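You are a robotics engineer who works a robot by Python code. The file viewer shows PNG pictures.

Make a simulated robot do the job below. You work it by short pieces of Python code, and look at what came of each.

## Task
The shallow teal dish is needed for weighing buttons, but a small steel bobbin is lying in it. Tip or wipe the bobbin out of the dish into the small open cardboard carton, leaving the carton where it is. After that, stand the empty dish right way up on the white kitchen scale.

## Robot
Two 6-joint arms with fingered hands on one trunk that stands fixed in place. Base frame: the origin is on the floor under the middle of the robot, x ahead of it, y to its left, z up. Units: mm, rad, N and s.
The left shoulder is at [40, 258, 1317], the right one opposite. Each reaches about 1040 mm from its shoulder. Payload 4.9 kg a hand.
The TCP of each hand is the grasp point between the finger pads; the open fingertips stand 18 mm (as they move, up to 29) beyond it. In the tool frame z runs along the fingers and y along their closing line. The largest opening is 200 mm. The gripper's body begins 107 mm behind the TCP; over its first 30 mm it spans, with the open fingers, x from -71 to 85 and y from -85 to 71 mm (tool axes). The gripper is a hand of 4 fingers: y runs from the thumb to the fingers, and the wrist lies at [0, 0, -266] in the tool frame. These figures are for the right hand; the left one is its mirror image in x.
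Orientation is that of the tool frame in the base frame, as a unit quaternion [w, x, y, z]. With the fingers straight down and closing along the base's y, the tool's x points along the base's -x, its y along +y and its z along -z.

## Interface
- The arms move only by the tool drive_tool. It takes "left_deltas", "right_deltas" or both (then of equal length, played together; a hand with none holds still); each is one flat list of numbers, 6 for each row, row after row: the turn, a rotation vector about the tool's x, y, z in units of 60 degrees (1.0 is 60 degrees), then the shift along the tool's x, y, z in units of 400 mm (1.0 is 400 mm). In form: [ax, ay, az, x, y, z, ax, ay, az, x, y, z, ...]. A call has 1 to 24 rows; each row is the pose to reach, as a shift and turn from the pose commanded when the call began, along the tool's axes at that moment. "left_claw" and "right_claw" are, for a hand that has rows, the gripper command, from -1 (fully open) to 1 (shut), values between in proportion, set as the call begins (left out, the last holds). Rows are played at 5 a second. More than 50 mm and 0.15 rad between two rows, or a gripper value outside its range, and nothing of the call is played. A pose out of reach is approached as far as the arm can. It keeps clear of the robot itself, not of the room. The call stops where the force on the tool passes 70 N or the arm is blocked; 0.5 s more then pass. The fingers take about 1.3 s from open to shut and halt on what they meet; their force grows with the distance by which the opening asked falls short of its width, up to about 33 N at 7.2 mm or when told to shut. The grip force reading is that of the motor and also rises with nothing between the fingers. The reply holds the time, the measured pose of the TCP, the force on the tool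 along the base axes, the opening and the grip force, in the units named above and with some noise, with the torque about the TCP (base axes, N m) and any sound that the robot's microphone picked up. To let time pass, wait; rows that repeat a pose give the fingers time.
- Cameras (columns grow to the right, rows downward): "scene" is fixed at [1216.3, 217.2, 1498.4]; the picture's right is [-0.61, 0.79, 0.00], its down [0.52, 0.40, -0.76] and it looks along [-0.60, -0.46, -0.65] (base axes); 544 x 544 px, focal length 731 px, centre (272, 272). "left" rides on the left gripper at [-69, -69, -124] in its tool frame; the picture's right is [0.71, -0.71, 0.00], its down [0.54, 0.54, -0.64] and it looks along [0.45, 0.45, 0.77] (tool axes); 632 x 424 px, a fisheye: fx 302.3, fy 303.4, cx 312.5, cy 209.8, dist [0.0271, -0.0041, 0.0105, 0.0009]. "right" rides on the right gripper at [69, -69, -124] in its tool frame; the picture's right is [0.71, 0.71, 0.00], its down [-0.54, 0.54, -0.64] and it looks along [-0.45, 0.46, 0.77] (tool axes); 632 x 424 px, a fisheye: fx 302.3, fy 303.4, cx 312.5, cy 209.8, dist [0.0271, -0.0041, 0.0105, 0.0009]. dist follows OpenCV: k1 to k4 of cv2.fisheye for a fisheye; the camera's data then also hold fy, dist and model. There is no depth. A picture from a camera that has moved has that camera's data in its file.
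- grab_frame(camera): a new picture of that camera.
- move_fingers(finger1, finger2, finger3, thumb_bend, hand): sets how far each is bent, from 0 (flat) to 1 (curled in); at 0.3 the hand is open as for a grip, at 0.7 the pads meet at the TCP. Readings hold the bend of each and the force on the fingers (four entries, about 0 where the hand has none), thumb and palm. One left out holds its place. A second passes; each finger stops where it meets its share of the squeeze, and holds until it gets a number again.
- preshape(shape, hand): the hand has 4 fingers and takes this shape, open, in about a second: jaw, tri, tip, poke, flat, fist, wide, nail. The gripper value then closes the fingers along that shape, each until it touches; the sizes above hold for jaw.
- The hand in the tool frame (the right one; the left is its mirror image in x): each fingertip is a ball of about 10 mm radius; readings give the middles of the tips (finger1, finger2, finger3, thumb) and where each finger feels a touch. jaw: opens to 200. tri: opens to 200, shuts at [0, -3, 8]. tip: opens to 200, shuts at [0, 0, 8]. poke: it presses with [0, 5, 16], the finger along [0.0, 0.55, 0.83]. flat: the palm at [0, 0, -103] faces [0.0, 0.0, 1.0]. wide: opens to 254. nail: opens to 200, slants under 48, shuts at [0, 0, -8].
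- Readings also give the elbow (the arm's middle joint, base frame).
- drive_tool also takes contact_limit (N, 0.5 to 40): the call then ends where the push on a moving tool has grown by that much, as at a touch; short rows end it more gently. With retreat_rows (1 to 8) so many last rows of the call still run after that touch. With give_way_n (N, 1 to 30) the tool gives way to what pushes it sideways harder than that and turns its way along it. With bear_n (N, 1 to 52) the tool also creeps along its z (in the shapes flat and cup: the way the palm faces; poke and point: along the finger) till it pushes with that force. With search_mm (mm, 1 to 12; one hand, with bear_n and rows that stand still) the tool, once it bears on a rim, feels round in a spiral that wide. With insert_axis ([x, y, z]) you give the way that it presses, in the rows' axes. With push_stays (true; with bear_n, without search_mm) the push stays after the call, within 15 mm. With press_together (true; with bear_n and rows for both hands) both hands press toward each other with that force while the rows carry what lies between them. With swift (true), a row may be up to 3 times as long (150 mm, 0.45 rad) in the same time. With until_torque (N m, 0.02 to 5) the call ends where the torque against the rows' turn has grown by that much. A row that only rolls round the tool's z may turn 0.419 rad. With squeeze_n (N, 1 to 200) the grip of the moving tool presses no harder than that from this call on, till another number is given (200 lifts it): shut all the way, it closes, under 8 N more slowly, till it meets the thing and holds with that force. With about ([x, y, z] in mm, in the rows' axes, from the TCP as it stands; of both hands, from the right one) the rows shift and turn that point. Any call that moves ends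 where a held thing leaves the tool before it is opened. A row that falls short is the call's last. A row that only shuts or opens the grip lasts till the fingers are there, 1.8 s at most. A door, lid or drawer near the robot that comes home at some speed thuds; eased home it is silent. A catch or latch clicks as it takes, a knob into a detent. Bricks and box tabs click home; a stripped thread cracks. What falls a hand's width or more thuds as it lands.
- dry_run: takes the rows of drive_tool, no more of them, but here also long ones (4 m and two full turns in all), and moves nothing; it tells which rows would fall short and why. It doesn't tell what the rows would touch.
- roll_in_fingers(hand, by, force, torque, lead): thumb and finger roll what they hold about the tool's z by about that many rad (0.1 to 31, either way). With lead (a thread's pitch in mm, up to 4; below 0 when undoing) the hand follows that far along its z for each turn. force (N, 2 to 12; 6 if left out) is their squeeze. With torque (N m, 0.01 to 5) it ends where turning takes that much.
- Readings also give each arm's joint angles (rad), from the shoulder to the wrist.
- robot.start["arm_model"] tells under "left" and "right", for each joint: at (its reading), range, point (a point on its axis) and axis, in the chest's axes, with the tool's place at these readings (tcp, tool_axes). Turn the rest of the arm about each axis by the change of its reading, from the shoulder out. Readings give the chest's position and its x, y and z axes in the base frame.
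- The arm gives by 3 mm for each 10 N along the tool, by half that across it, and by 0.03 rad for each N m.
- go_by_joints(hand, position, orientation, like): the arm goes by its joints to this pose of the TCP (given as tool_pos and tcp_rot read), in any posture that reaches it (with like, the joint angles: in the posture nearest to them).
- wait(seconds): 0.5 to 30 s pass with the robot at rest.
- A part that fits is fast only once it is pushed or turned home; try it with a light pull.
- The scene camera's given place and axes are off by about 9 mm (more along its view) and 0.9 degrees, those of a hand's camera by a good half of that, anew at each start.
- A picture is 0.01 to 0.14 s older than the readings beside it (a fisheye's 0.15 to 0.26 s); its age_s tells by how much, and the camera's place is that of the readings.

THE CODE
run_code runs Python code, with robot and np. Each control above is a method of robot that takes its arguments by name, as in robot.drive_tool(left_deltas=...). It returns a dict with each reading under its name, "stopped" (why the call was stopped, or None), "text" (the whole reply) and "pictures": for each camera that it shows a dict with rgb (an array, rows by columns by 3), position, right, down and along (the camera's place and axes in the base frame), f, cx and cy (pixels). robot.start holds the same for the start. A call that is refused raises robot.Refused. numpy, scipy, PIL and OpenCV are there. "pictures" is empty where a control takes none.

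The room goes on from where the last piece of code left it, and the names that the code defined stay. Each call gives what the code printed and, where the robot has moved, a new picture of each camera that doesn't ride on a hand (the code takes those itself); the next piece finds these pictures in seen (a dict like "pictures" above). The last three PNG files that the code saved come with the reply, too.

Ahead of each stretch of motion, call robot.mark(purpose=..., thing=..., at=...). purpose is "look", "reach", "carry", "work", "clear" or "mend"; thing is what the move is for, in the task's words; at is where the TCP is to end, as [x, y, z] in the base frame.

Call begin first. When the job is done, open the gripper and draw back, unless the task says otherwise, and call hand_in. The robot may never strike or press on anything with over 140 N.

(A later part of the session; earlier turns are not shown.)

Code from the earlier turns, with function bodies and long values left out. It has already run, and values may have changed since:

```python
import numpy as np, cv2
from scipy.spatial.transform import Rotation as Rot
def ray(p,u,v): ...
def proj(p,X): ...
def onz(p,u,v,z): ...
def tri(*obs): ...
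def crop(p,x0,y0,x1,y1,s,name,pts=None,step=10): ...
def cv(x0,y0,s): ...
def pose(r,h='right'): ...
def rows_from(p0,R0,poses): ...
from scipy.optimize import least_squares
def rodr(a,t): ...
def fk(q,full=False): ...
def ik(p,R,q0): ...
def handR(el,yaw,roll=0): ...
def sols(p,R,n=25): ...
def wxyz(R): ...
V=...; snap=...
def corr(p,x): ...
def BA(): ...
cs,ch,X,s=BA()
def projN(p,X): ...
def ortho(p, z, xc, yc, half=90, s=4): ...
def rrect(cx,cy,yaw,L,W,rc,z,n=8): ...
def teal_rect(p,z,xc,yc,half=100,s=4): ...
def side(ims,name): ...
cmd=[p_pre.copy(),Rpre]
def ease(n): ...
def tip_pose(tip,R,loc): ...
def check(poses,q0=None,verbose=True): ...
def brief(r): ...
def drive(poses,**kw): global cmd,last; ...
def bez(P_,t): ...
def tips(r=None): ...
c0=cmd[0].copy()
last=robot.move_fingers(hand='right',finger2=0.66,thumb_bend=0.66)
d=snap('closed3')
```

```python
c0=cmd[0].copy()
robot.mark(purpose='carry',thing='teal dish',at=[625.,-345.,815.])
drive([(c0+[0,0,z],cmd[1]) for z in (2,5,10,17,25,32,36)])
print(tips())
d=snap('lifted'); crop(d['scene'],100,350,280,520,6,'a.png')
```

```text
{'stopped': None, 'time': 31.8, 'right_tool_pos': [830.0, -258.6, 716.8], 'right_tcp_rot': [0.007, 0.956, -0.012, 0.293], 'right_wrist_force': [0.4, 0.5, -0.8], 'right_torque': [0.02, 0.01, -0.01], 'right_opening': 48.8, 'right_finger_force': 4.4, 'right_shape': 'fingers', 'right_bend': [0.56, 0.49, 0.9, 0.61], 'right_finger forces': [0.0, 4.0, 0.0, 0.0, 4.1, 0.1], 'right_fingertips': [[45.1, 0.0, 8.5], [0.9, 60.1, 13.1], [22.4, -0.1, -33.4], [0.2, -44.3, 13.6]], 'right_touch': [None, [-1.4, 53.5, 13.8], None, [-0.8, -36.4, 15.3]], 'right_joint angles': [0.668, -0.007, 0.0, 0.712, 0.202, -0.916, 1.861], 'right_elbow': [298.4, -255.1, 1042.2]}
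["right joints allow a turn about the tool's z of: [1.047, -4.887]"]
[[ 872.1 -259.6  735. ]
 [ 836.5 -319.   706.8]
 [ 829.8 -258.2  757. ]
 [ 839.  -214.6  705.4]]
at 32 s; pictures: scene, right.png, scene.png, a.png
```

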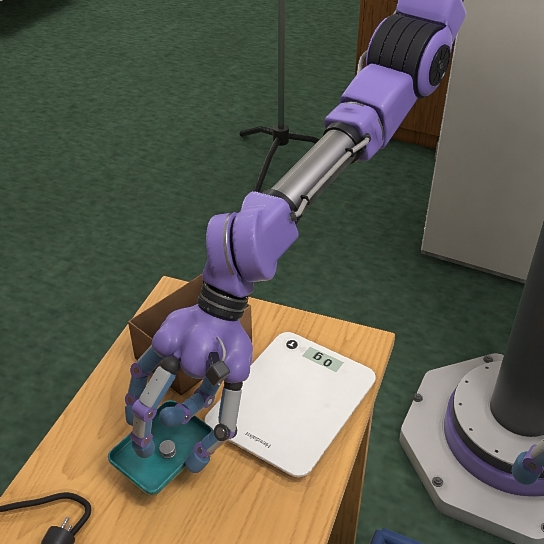

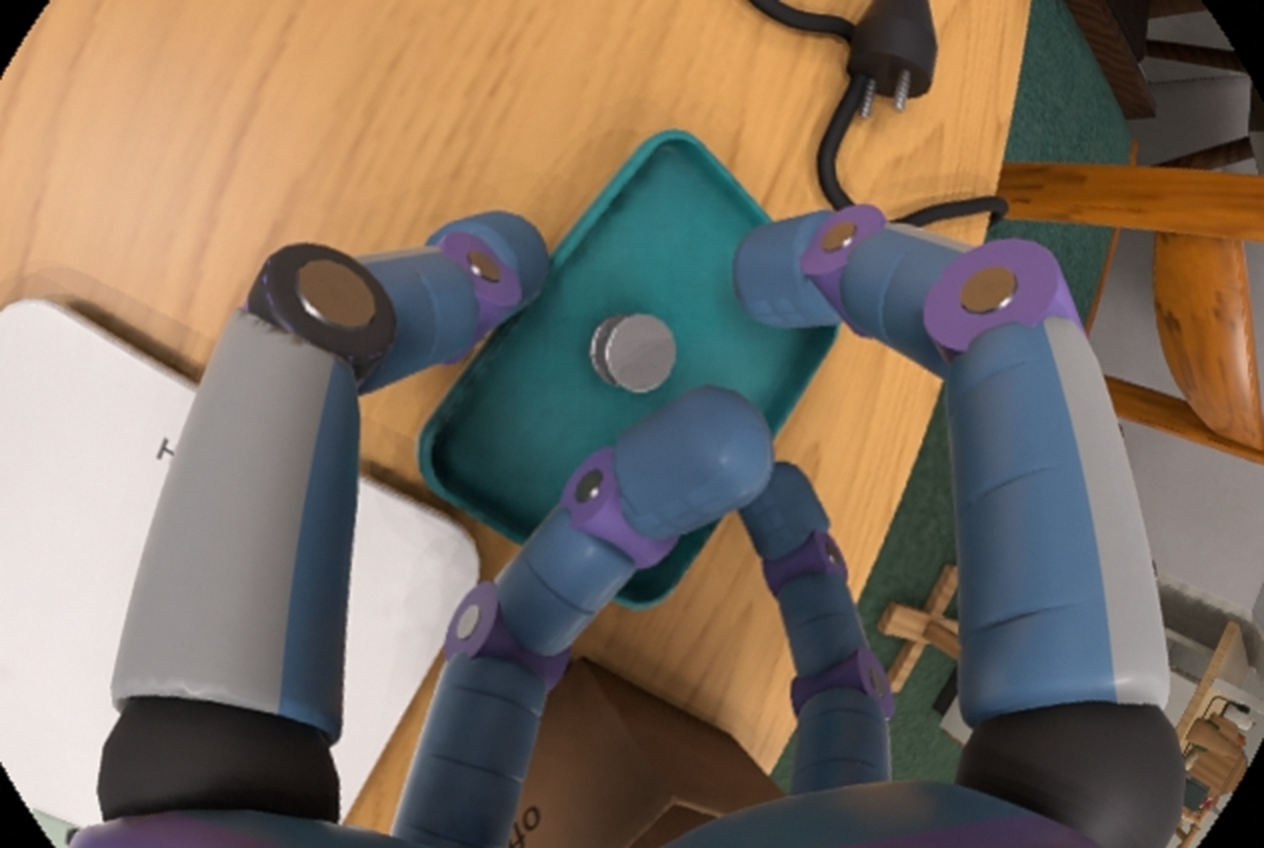

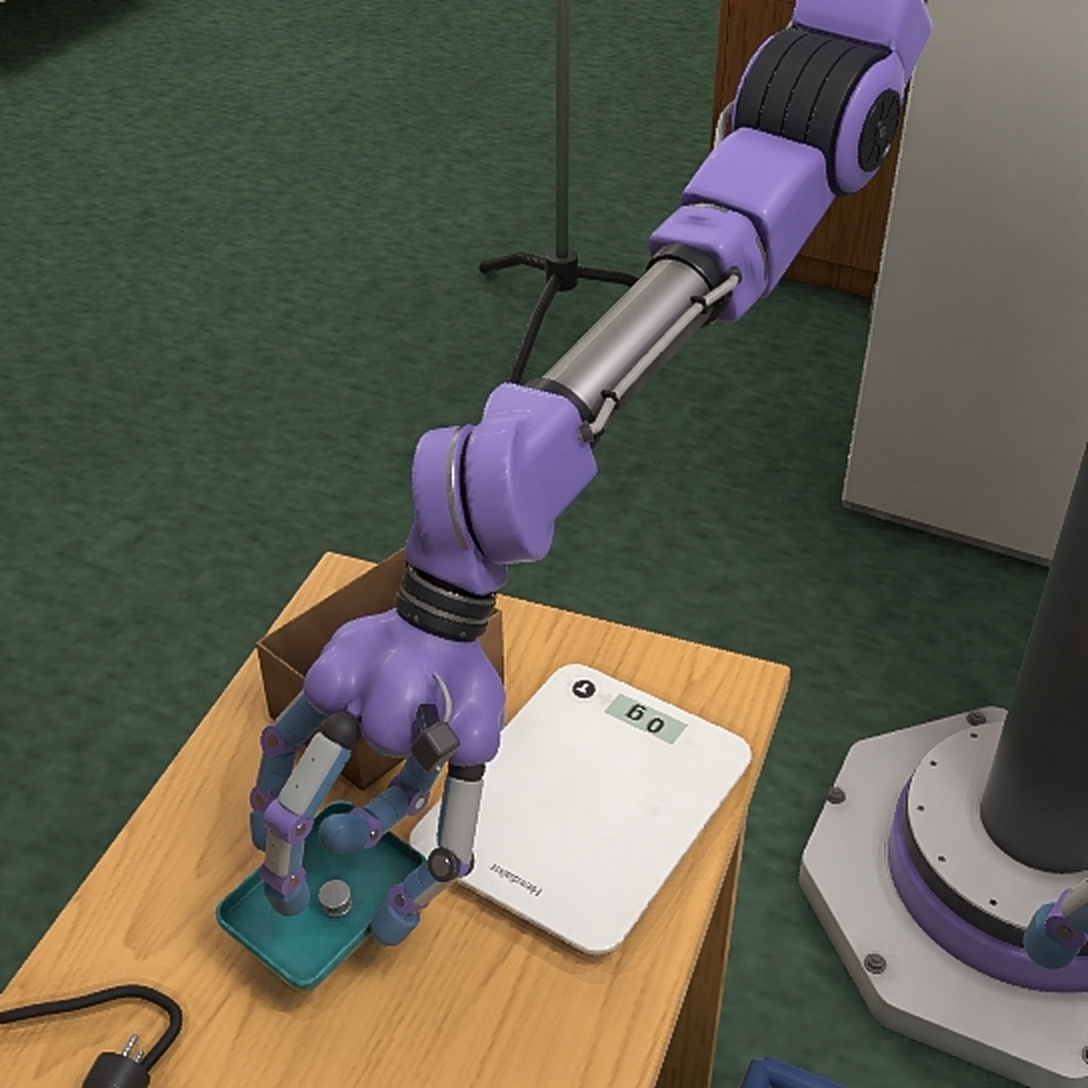

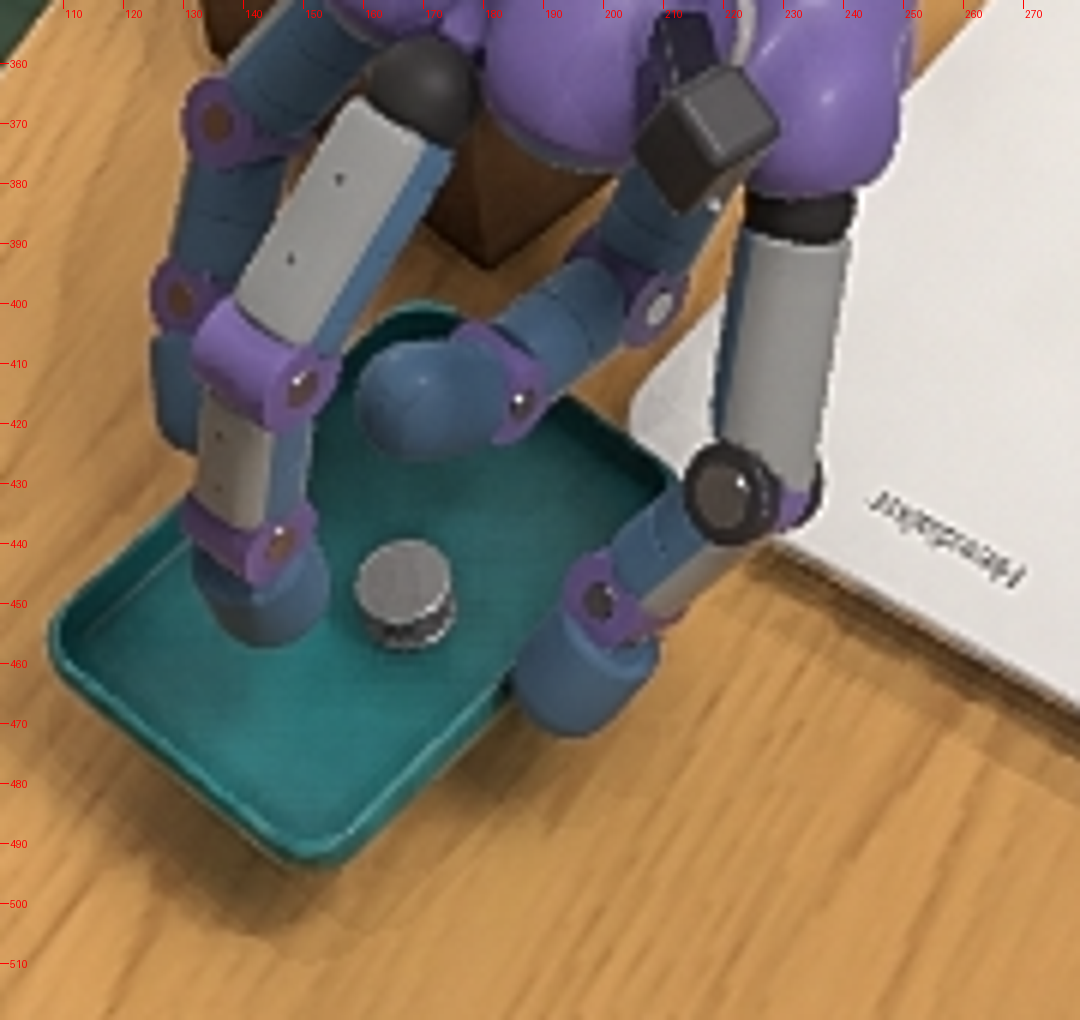

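```python
MODEL=np.vstack([rrect(0,0,0,119,88.5,12,0),rrect(0,0,0,114,83.5,10,-10)])   # origin: middle of the rim
def teal_mask(rgb):
    a=rgb.astype(float); r_,g,b=a[...,0],a[...,1],a[...,2]
    return (g>r_*1.35+3)&(b>g*0.88)&(b<g*1.13)
def edge_pts(p,T):
    uv=projN(p,T[1].apply(MODEL)+T[0]); hull=cv2.convexHull(uv.astype(np.float32))[:,0]; c=hull.mean(0); out=[]
    img=p['rgb'].astype(np.float32)
    for a,b in zip(hull,np.roll(hull,-1,0)):
        L=np.linalg.norm(b-a)
        if L<0.3: continue
        n=np.array([b[1]-a[1],a[0]-b[0]])/L
        if n@(a-c)<0: n=-n
        for t in (np.arange(max(1,int(L/2.5)))+.5)/max(1,int(L/2.5)):
            s=np.arange(-9,9.01,.25); Q=(a+(b-a)*t)[None]+s[:,None]*n
            v=cv2.remap(img,Q[None,:,0].astype(np.float32),Q[None,:,1].astype(np.float32),cv2.INTER_LINEAR)[0]
            tm=teal_mask(v); k=np.nonzero(tm)[0]
            if len(k)<4 or k[-1]>len(s)-12: continue
            o=v[min(k[-1]+10,len(s)-1)]
            if o[0]<o[2]*0.97 or o[0]<o[1]*0.97: continue
            w=(v[:,1]-v[:,0])/(v.sum(1)+20); j=k[-1]
            while j<len(s)-1 and w[j]>0.01 and j<k[-1]+8: j+=1
            out.append(Q[j]-n*0.3)
    return np.array(out)
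def fit_dish(d,T,it=3):
    cams=[corr(d['right'],ch),corr(d['scene'],cs)]
    for _ in range(it):
        E_=[edge_pts(p,T) for p in cams]
        def f(x):
            R=T[1]*Rot.from_rotvec(x[3:]); res=[x[:3]/30,x[3:]/0.5]
            for p,e in zip(cams,E_):
                hull=cv2.convexHull(projN(p,R.apply(MODEL)+T[0]+x[:3]).astype(np.float32))
                res.append([cv2.pointPolygonTest(hull,(float(u),float(v)),True) for u,v in e])
            return np.concatenate(res)
        st=np.array([.1,.1,.1,.002,.002,.002])
        s=least_squares(f,np.zeros(6),jac=lambda x:np.array([(f(x+st*e)-f(x-st*e))/(2*st@e) for e in np.eye(6)]).T,loss='soft_l1',x_scale=st)
        T=(T[0]+s.x[:3],T[1]*Rot.from_rotvec(s.x[3:]))
    print('fit',[len(e) for e in E_],'rms',np.sqrt(np.mean(s.fun**2)).round(2),T[0].round(1),'yaw,pitch,roll',T[1].as_euler('ZYX',degrees=True).round(1))
    return T
Tc=fit_dish(V[-2],(np.array([842,-266,670.]),Rot.from_euler('z',-2,degrees=True)))
Tl=fit_dish(V[-1],(Tc[0]+[1,0,34],Tc[1]))
def in_hand(T,r):
    p,R=pose(r); return R.inv().apply(T[0]-p),R.inv()*T[1]
for T,v in((Tc,V[-2]),(Tl,V[-1])):
    a,b=in_hand(T,v['r']); print(a.round(1),(handR(56,0)*b).as_euler('ZYX',degrees=True).round(1))
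crop(d['right'],190,40,440,320,4,'a.png',pts=projN(corr(d['right'],ch),Tl[1].apply(MODEL)+Tl[0]),step=20)
```

```text
fit [164, 75] rms 0.67 [ 843.1 -265.2  669.7] yaw,pitch,roll [-0.7 -0.8 -2.4]
fit [166, 76] rms 0.85 [ 843.9 -266.8  703. ] yaw,pitch,roll [-1.2  2.8 -3.4]
[ 5.1  6.5 19.4] [ 0.7 -0.6 -2.5]
[ 3.9  7.8 19.4] [ 0.4  2.9 -3. ]
at 32 s; pictures: a.png
```

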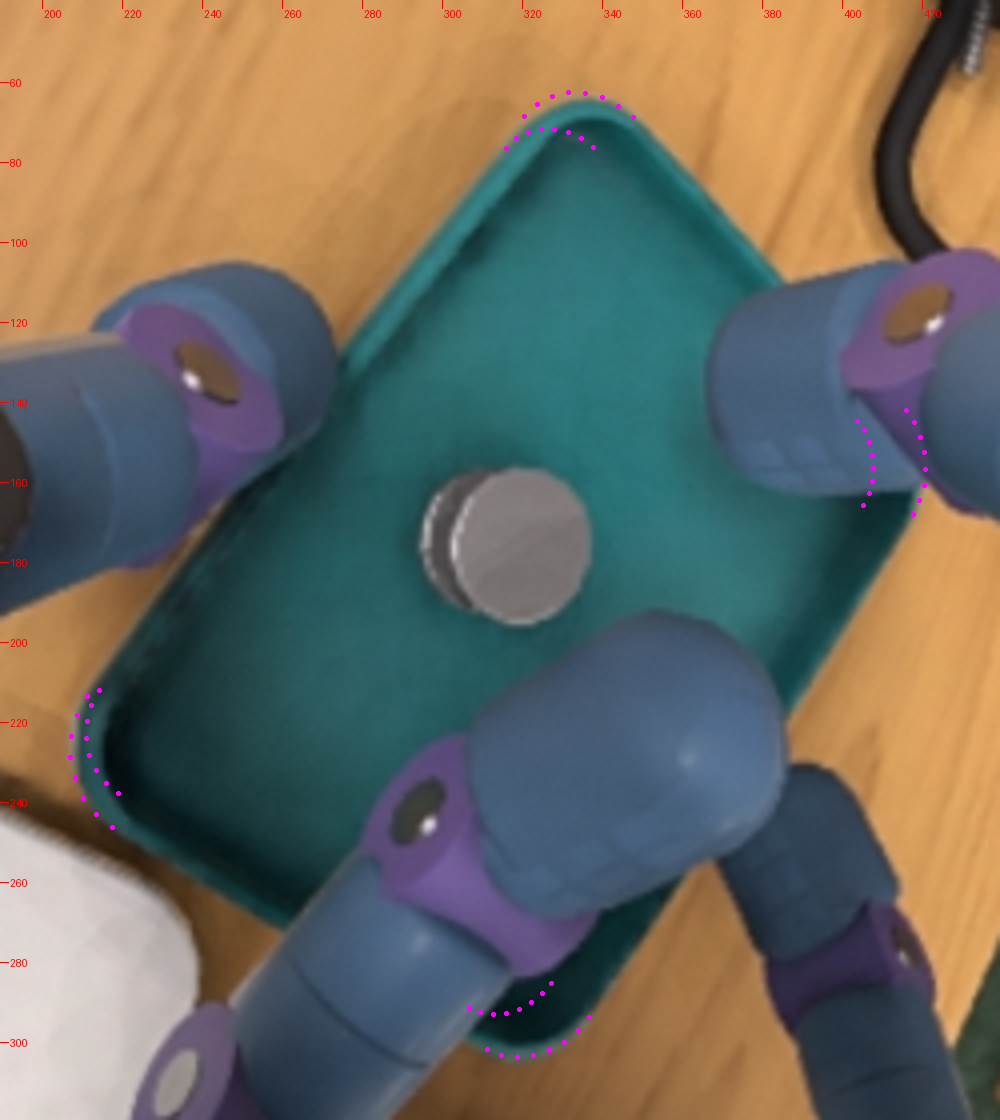

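```python
CC=np.array([665.7,-375.]); CYAW=-5.8; ZR=740.
DC=np.array([4,7.8,19.4]); RDH=handR(59,0).inv()     # dish frame in the tool frame
LIP=DC+RDH.apply([57,24,0])
def seg(a,b,r,n=5): return [(*(np.array(a)+(np.array(b)-np.array(a))*t),r) for t in np.linspace(0,1,n)]
def finger(*J): return sum([seg(a,b,12.5) for a,b in zip(J[:-1],J[1:])],[])
HB=np.array(finger((56,0,-106),(78,0,-49),(67,0,-12),(45,0,8.5))+finger((-56,0,-106),(-42,0,-47),(-5,0,-27),(22,0,-33))
  +finger((0,56,-106),(0,82,-50),(0,76,-10),(0,60,13))+finger((0,-56,-106),(0,-72,-46),(0,-62,-8),(0,-44,13))
  +[(52*np.cos(a),52*np.sin(a),z,22) for a in np.arange(8)*np.pi/4 for z in(-122,-145)]+[(72,-72,-132,24)]+seg((0,0,-170),(0,0,-266),45)+[(0,0,-266,70)])
DB=np.c_[DC+RDH.apply(MODEL),np.zeros(len(MODEL))]
BODY=np.vstack([HB,DB])
def clear_carton(p,R,B_=None):
    B_=BODY if B_ is None else B_
    W=p+R.apply(B_[:,:3]); L=Rot.from_euler('z',-CYAW,degrees=True).apply(W-[*CC,0])
    dd=np.c_[np.maximum(np.abs(L[:,0])-75,0),np.maximum(np.abs(L[:,1])-55,0),np.maximum(W[:,2]-ZR,0)]
    return (np.linalg.norm(dd,axis=1)-B_[:,3]).min(),(W[:,2]-B_[:,3]).min()
def Rpour(th,ps,ro): return Rot.from_euler('z',ps,degrees=True)*Rot.from_euler('x',ro,degrees=True)*handR(56+th,0)
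def ss(x): x=np.clip(x,0,1); return x*x*(3-2*x)
TGT=np.array([676,-379.])
def zneed(R,xy,m=14):
    for z in np.arange(745,860,1.):
        if clear_carton(np.r_[xy,z]-R.apply(LIP),R)[0]>=m: return z
for th in (0,15,30,45,60,75,90,100,110,120,128):
    ps=np.interp(th,[0,15,65,110,128],[35,50,105,150,155]); print(th,ps,zneed(Rpour(th,ps,-8*ss(th/50)),TGT))
lip0=cmd[0]+cmd[1].apply(LIP); print(lip0)
Rerr=cmd[1]*Rpour(0,-1.5,0).inv()
n1=22; path1=[]
for u in (np.arange(1,n1+1)/n1):
    t=0.5*ss(u)+0.5*(0.5-0.5*np.cos(np.pi*u)); t=np.interp(u,np.linspace(0,1,201),np.cumsum(np.minimum(1,np.minimum(np.linspace(0,1,201),np.linspace(1,0,201))/0.18))/np.sum(np.minimum(1,np.minimum(np.linspace(0,1,201),np.linspace(1,0,201))/0.18)))
    th=65*np.clip((t-0.25)/0.75,0,1)**1.5; ps=-1.5+106.5*t
    R=Rot.from_rotvec(Rerr.as_rotvec()*(1-t))*Rpour(th,ps,-8*ss(th/50))
    a=np.clip(t/0.68,0,1); a=1-(1-a)**1.6
    lip=bez([lip0,lip0+[-25,-5,95],(*(TGT+[50,20]),790),(*TGT,772)],a)+[0,0,-12*ss((t-0.6)/0.4)]
    path1.append((lip-R.apply(LIP),R)); print(round(t,2),round(th),round(ps),lip.round(),np.round(clear_carton(*path1[-1])))
Q1=check(path1)
```

```text
0 35.0 769.0
15 50.0 765.0
30 66.5 764.0
45 83.0 763.0
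60 99.5 761.0
75 115.0 759.0
90 130.0 758.0
100 140.0 758.0
110 150.0 765.0
120 152.77777777777777 783.0
128 155.0 796.0
[ 902.51669851 -245.07199415  707.03245207]
0.01 0 -1 [ 901. -245.  712.] [ 45. 696.]
0.03 0 2 [ 896. -248.  725.] [ 40. 709.]
0.07 0 5 [ 884. -254.  743.] [ 28. 726.]
0.12 0 11 [ 862. -266.  761.] [ 17. 744.]
0.17 0 17 [ 834. -284.  774.] [ 18. 757.]
0.23 0 23 [ 805. -302.  781.] [ 25. 765.]
0.28 1 28 [ 777. -320.  784.] [ 29. 769.]
0.34 3 34 [ 752. -336.  784.] [ 33. 773.]
0.39 5 40 [ 730. -350.  783.] [ 33. 773.]
0.45 9 46 [ 711. -361.  781.] [ 30. 770.]
0.5 13 52 [ 697. -369.  778.] [ 28. 768.]
0.56 17 58 [ 687. -374.  775.] [ 25. 765.]
0.61 22 64 [ 680. -377.  773.] [ 23. 763.]
0.67 27 70 [ 676. -379.  771.] [ 21. 761.]
0.72 33 76 [ 676. -379.  769.] [ 20. 760.]
0.78 39 82 [ 676. -379.  767.] [ 18. 758.]
0.84 45 87 [ 676. -379.  764.] [ 16. 756.]
0.89 51 93 [ 676. -379.  762.] [ 14. 754.]
0.94 57 99 [ 676. -379.  761.] [ 14. 754.]
0.97 62 102 [ 676. -379.  760.] [ 14. 754.]
0.99 64 104 [ 676. -379.  760.] [ 14. 754.]
1.0 65 105 [ 676. -379.  760.] [ 14. 754.]
[ 830. -261.  723.] step 5.4 0.014 d 742.0 [ 0.66  0.    0.75  0.24 -0.94  1.84] 0.0
[ 825. -266.  736.] step 14.7 0.04 d 732.0 [ 0.62  0.02  0.83  0.31 -1.01  1.79] 0.0
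[ 814. -276.  753.] step 23.3 0.066 d 715.0 [ 0.57  0.05  0.96  0.42 -1.1   1.71] 0.0
[ 795. -295.  771.] step 32.3 0.092 d 694.0 [ 0.51  0.11  1.09  0.58 -1.21  1.62] 0.0
[ 771. -319.  784.] step 36.6 0.103 d 674.0 [ 0.45  0.19  1.2   0.75 -1.3   1.53] 0.0
[ 746. -344.  792.] step 35.9 0.103 d 661.0 [ 0.4   0.28  1.26  0.92 -1.36  1.43] 0.0
[ 723. -368.  795.] step 33.5 0.103 d 655.0 [ 0.37  0.36  1.29  1.07 -1.42  1.34] 0.0
[ 703. -389.  798.] step 29.4 0.109 d 655.0 [ 0.37  0.42  1.29  1.19 -1.5   1.26] 0.0
[ 687. -407.  800.] step 24.0 0.114 d 659.0 [ 0.38  0.46  1.27  1.27 -1.6   1.19] 0.0
[ 675. -421.  802.] step 18.2 0.119 d 665.0 [ 0.41  0.47  1.25  1.31 -1.71  1.13] 0.0
[ 668. -431.  805.] step 12.3 0.123 d 670.0 [ 0.45  0.47  1.22  1.3  -1.81  1.07] 0.0
[ 665. -437.  807.] step 7.2 0.128 d 674.0 [ 0.48  0.45  1.2   1.26 -1.9   1.02] 0.0
[ 665. -439.  811.] step 4.1 0.131 d 675.0 [ 0.51  0.42  1.19  1.2  -1.97  0.96] 0.0
[ 668. -438.  814.] step 4.8 0.134 d 675.0 [ 0.54  0.38  1.19  1.1  -2.02  0.9 ] 0.0
[ 674. -434.  818.] step 7.8 0.137 d 673.0 [ 0.55  0.33  1.2   0.98 -2.05  0.82] 0.0
[ 678. -429.  821.] step 7.9 0.139 d 669.0 [ 0.55  0.27  1.23  0.84 -2.06  0.74] 0.0
[ 682. -422.  824.] step 8.1 0.14 d 662.0 [ 0.54  0.21  1.26  0.69 -2.04  0.64] 0.0
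[ 685. -414.  826.] step 8.6 0.142 d 656.0 [ 0.52  0.15  1.29  0.52 -2.01  0.54] 0.0
[ 687. -407.  828.] step 7.9 0.127 d 649.0 [ 0.49  0.1   1.32  0.35 -1.95  0.44] 0.0
[ 688. -401.  829.] step 5.8 0.092 d 643.0 [ 0.46  0.06  1.35  0.23 -1.9   0.37] 0.0
[ 688. -398.  830.] step 3.5 0.055 d 639.0 [ 0.44  0.04  1.37  0.15 -1.86  0.32] 0.0
[ 687. -397.  831.] step 1.1 0.017 d 638.0 [ 0.44  0.03  1.38  0.13 -1.85  0.31] 0.0
at 32 s; pictures: none, as the robot has not moved
```

```python
def trap(n,a=0.18):
    g=np.linspace(0,1,401); v=np.minimum(1,np.minimum(g,1-g)/a); c=np.cumsum(v); c=(c-c[0])/(c[-1]-c[0]); return np.interp(np.arange(1,n+1)/n,g,c)
path1=[]
for t in trap(22):
    th=65*np.clip((t-0.12)/0.88,0,1)**1.35; ps=-1.5+101.5*t**1.15
    R=Rot.from_rotvec(Rerr.as_rotvec()*(1-t))*Rpour(th,ps,-8*ss(th/50))
    a=np.clip(t/0.68,0,1); a=1-(1-a)**1.6
    lip=bez([lip0,lip0+[-10,0,110],(*(TGT+[60,25]),795),(*TGT,776)],a)+[0,0,-13*ss((t-0.6)/0.4)]
    path1.append((lip-R.apply(LIP),R))
print([round(clear_carton(*x)[0]) for x in path1])
Q1=check(path1,verbose=False); print(Q1[-1].round(2))
rw=rows_from(*cmd,path1); dr=robot.dry_run(right_deltas=rw)['text']; print(dr)
if dr.startswith('every row') and min(clear_carton(*x)[0] for x in path1)>14:
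    robot.mark(purpose='carry',thing='teal dish',at=[float(x) for x in path1[-1][0]])
    drive(path1)
    d=snap('tilt65')
    p_,R_=pose(last); T65=fit_dish(d,(p_+R_.apply(DC),R_*RDH))
    a,b=in_hand(T65,last); print(a.round(1),(handR(56,0)*b).as_euler('ZYX',degrees=True).round(1))
```

```text
[46, 43, 33, 22, 28, 40, 47, 42, 39, 36, 33, 30, 28, 26, 24, 22, 20, 18, 17, 17, 17, 17]
[ 0.46  0.02  0.    1.34  0.12 -1.9   0.41]
every row is in reach
right fingertips at the last pose, as now bent (base frame): [[682.0, -362.0, 802.0], [745.0, -392.0, 829.0], [675.0, -361.0, 849.0], [643.0, -411.0, 814.0]]
{'stopped': None, 'time': 36.6, 'right_tool_pos': [683.0, -395.0, 831.3], 'right_tcp_rot': [0.248, 0.632, 0.724, -0.12], 'right_wrist_force': [0.6, -0.1, -0.4], 'right_torque': [-0.01, 0.01, 0.01], 'right_opening': 48.2, 'right_finger_force': 3.0, 'right_shape': 'fingers', 'right_bend': [0.56, 0.49, 0.9, 0.61], 'right_finger forces': [0.1, 3.3, 0.1, 0.0, 3.7, 0.1], 'right_fingertips': [[45.1, 0.0, 8.5], [0.9, 60.1, 13.1], [22.4, -0.1, -33.4], [0.2, -43.9, 13.5]], 'right_touch': [None, [-1.4, 53.0, 15.5], None, [-1.4, -37.6, 15.8]], 'right_joint angles': [0.457, 0.017, 0.0, 1.349, 0.12, -1.904, 0.414], 'right_elbow': [232.0, -260.8, 996.3]}
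["right joints allow a turn about the tool's z of: [2.443, -3.316]"]
fit [106, 28] rms 0.87 [ 695.1 -399.   813.5] yaw,pitch,roll [ 79.7  66.5 -24.1]
[ 4.7  8.6 19.6] [-0.5  3.  -2.4]
at 37 s; pictures: scene, right.png, scene.png
```

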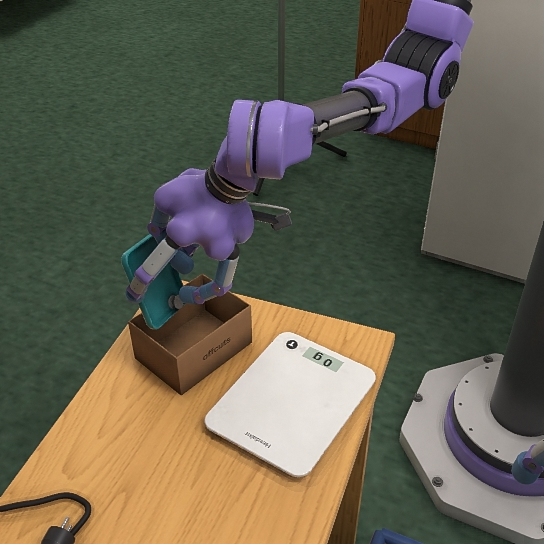

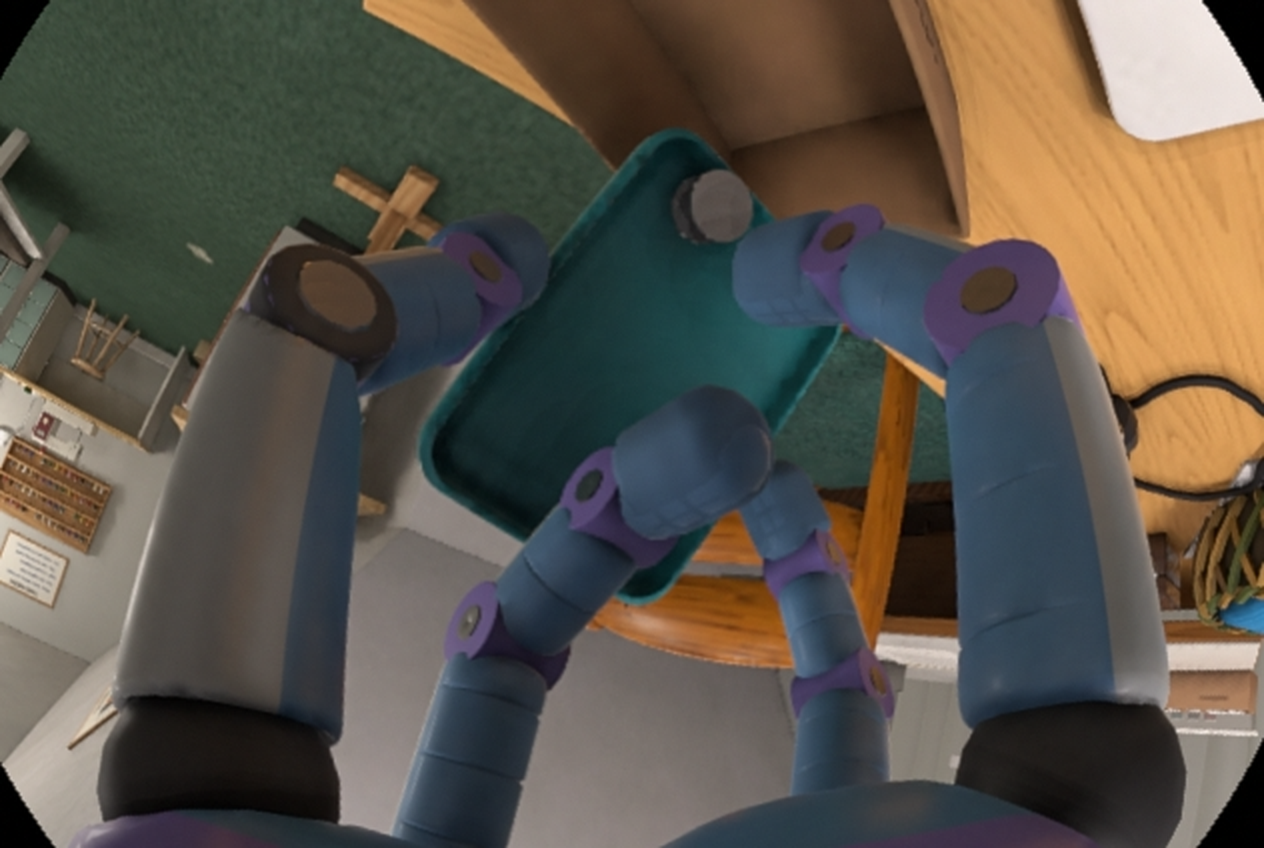

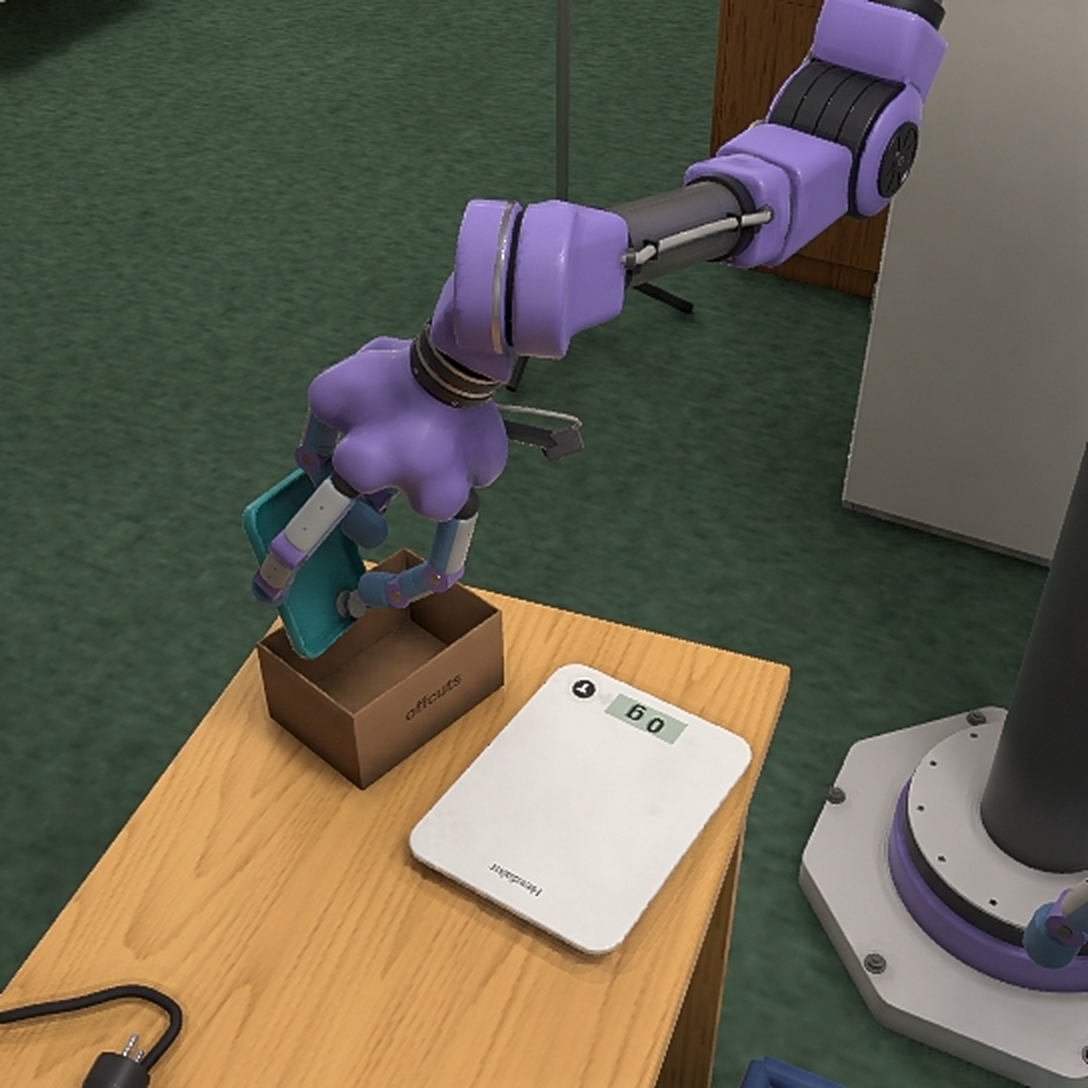

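```python
def pour_pose(th,ps,ro=-8,xy=TGT):
    R=Rpour(th,ps,ro); z=np.interp(th,[65,95,105,116,128,140],[763,760,763,778,798,815]); return (np.r_[xy,z]-R.apply(LIP),R)
path2=[]
for t in trap(17,0.2):
    u=1-(1-t)**1.25
    path2.append(pour_pose(65+51*u,100+50*(1-(1-u)**1.5)))
print([round(clear_carton(*x)[0]) for x in path2],[round(clear_carton(*x)[1]) for x in path2])
Q2=check(path2)
dr=robot.dry_run(right_deltas=rows_from(*cmd,path2))['text']; print(dr)
if dr.startswith('every row') and min(clear_carton(*x)[0] for x in path2)>11:
    robot.mark(purpose='work',thing='bobbin',at=[float(x) for x in path2[-1][0]])
    drive(path2+[path2[-1]]*2)
    d=snap('tilt116')
```

```text
[17, 17, 18, 18, 18, 17, 17, 17, 17, 18, 19, 20, 19, 18, 17, 17, 17] [757, 757, 758, 758, 758, 757, 757, 757, 757, 758, 759, 760, 759, 757, 754, 753, 752]
[ 686. -397.  834.] step 1.1 0.021 d 643.0 [ 0.46  0.02  1.35  0.1  -1.89  0.39] 0.0
[ 686. -394.  834.] step 3.0 0.06 d 638.0 [ 0.43 -0.    1.37  0.04 -1.84  0.33] 0.0
[ 686. -389.  835.] step 4.9 0.096 d 629.0 [ 0.39 -0.03  1.42 -0.05 -1.76  0.23] 0.0
[ 685. -383.  835.] step 6.2 0.12 d 616.0 [ 0.33 -0.05  1.47 -0.17 -1.64  0.11] 0.0
[ 682. -377.  835.] step 6.1 0.116 d 604.0 [ 0.26 -0.08  1.52 -0.28 -1.52  0.  ] 0.0
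[ 679. -372.  834.] step 6.0 0.109 d 593.0 [ 0.19 -0.09  1.57 -0.38 -1.38 -0.09] 0.0
[ 675. -368.  834.] step 5.8 0.102 d 583.0 [ 0.13 -0.11  1.6  -0.47 -1.25 -0.15] 0.0
[ 671. -365.  832.] step 5.7 0.095 d 577.0 [ 0.07 -0.11  1.63 -0.56 -1.11 -0.2 ] 0.0
[ 666. -362.  831.] step 5.4 0.088 d 572.0 [ 0.02 -0.11  1.65 -0.65 -0.99 -0.22] 0.0
[ 662. -359.  831.] step 5.0 0.081 d 570.0 [-0.03 -0.1   1.66 -0.74 -0.87 -0.21] 0.0
[ 657. -357.  831.] step 4.7 0.074 d 570.0 [-0.06 -0.1   1.66 -0.85 -0.77 -0.17] 0.0
[ 654. -356.  832.] step 4.6 0.066 d 570.0 [-0.09 -0.09  1.66 -0.97 -0.69 -0.11] 0.0
[ 650. -354.  835.] step 4.5 0.059 d 572.0 [-0.12 -0.09  1.65 -1.1  -0.63 -0.01] 0.0
[ 647. -353.  837.] step 3.7 0.049 d 575.0 [-0.13 -0.08  1.64 -1.24 -0.59  0.09] 0.0
[ 645. -352.  838.] step 2.3 0.03 d 578.0 [-0.14 -0.08  1.63 -1.33 -0.58  0.18] 0.0
[ 645. -352.  839.] step 1.0 0.014 d 580.0 [-0.14 -0.09  1.62 -1.38 -0.58  0.22] 0.0
[ 644. -352.  839.] step 0.2 0.003 d 580.0 [-0.14 -0.09  1.62 -1.39 -0.58  0.23] 0.0
every row is in reach
right fingertips at the last pose, as now bent (base frame): [[648.0, -346.0, 792.0], [684.0, -305.0, 843.0], [613.0, -330.0, 821.0], [633.0, -395.0, 830.0]]
{'stopped': 'stopped in row 9 (right hand): the held thing left the tool; the commanded pose is now the measured one', 'time': 38.7, 'right_tool_pos': [673.8, -367.4, 834.2], 'right_tcp_rot': [0.435, 0.409, 0.79, -0.139], 'right_wrist_force': [-1.0, -0.1, 0.0], 'right_torque': [0.0, 0.02, 0.04], 'right_opening': 45.4, 'right_finger_force': 0.1, 'right_shape': 'fingers', 'right_bend': [0.56, 0.52, 0.9, 0.62], 'right_finger forces': [0.1, 0.0, 0.0, 0.1, 0.1, 0.1], 'right_fingertips': [[45.1, 0.0, 8.5], [1.6, 53.6, 12.6], [22.4, -0.1, -33.4], [-0.5, -38.8, 12.7]], 'right_joint angles': [0.138, -0.11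, 0.0, 1.602, -0.459, -1.278, -0.141], 'right_elbow': [122.9, -218.3, 956.2]}
["right joints allow a turn about the tool's z of: [3.142, -2.793]", 'stopped in row 9 (right hand): the held thing left the tool; the commanded pose is now the measured one']
at 39 s; pictures: scene, right.png, scene.png
```

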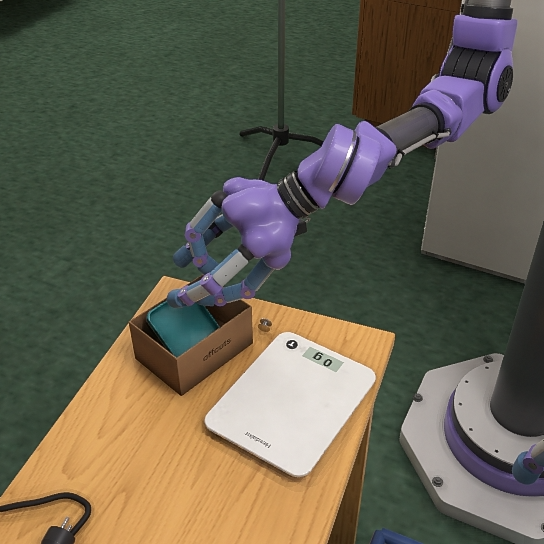

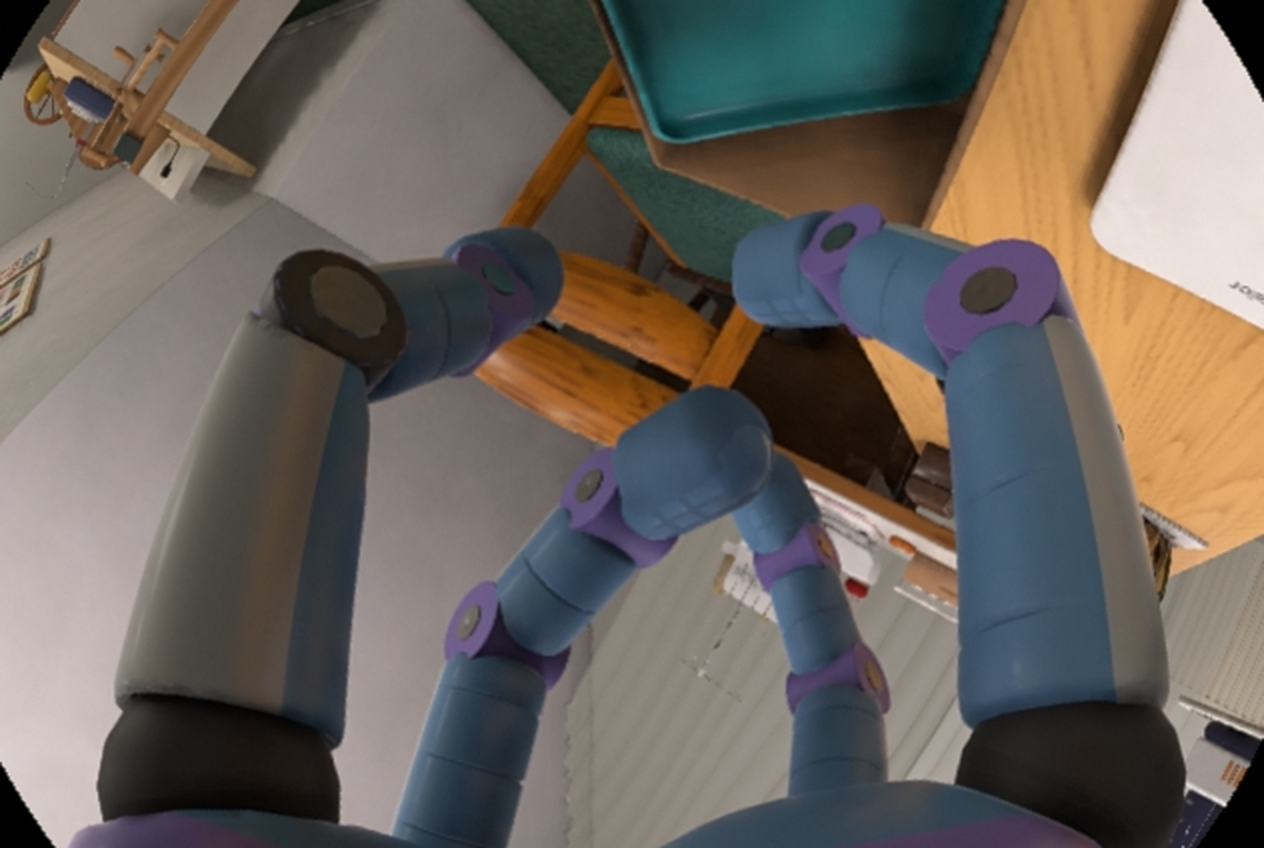

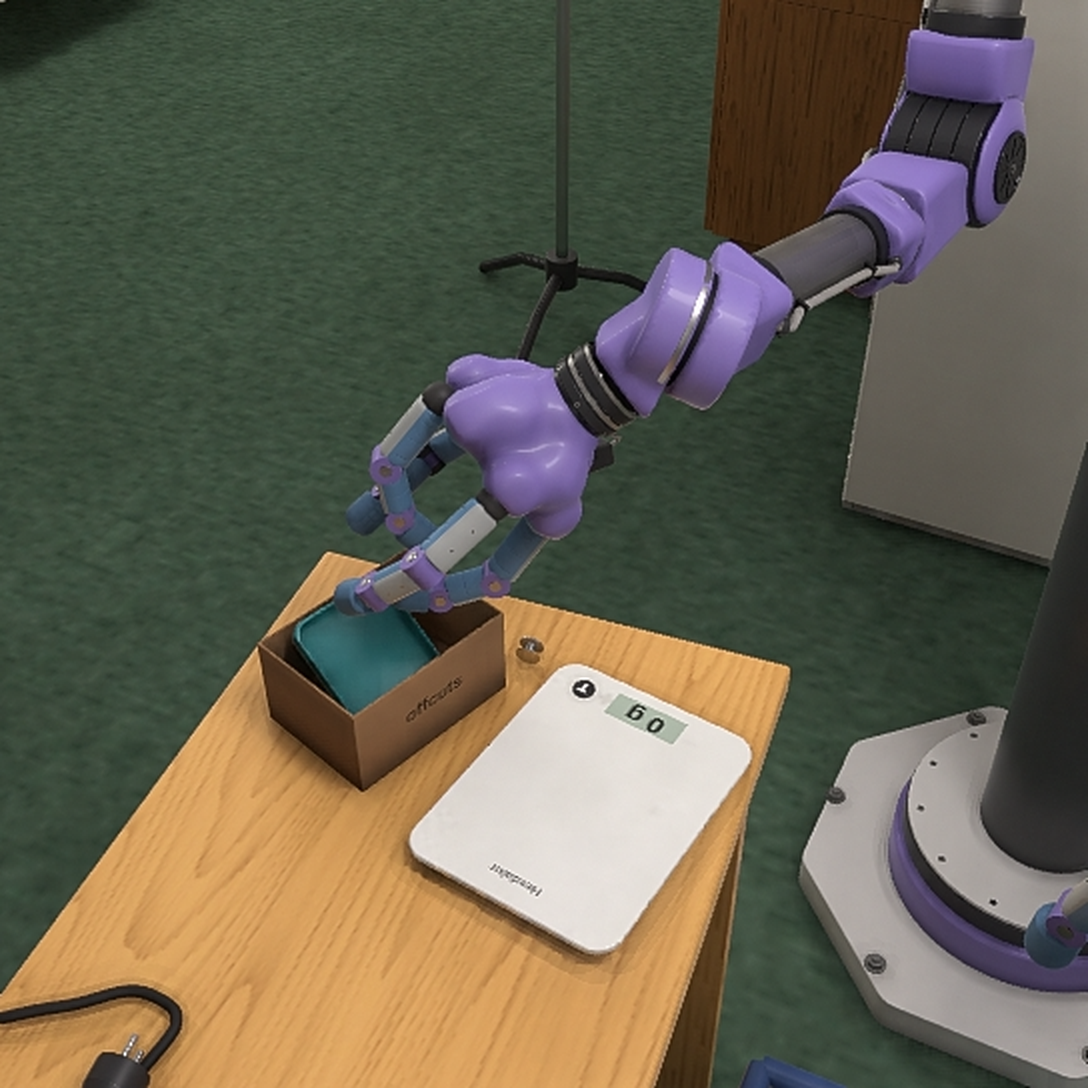

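```python
last=robot.wait(seconds=1.5); brief(last); d=snap('after_drop'); crop(d['scene'],110,250,330,410,5,'a.png',step=20)
```

```text
{'stopped': None, 'time': 40.7, 'right_tool_pos': [673.5, -368.4, 834.2], 'right_tcp_rot': [0.433, 0.41, 0.79, -0.139], 'right_wrist_force': [-0.7, -0.4, 0.7], 'right_mean force': [0.09, 0.17, 0.12], 'right_torque': [0.01, -0.02, 0.0], 'right_opening': 45.4, 'right_finger_force': 0.0, 'right_shape': 'fingers', 'right_bend': [0.56, 0.52, 0.9, 0.62], 'right_finger forces': [0.0, 0.0, 0.1, 0.0, 0.0, 0.0], 'right_fingertips': [[45.1, 0.0, 8.5], [1.6, 53.6, 12.6], [22.4, -0.1, -33.4], [-0.5, -38.8, 12.7]], 'right_joint angles': [0.14, -0.108, 0.0, 1.6, -0.457, -1.279, -0.14], 'right_elbow': [127.2, -220.6, 956.7]}
[]
at 41 s; pictures: scene, right.png, scene.png, a.png
```

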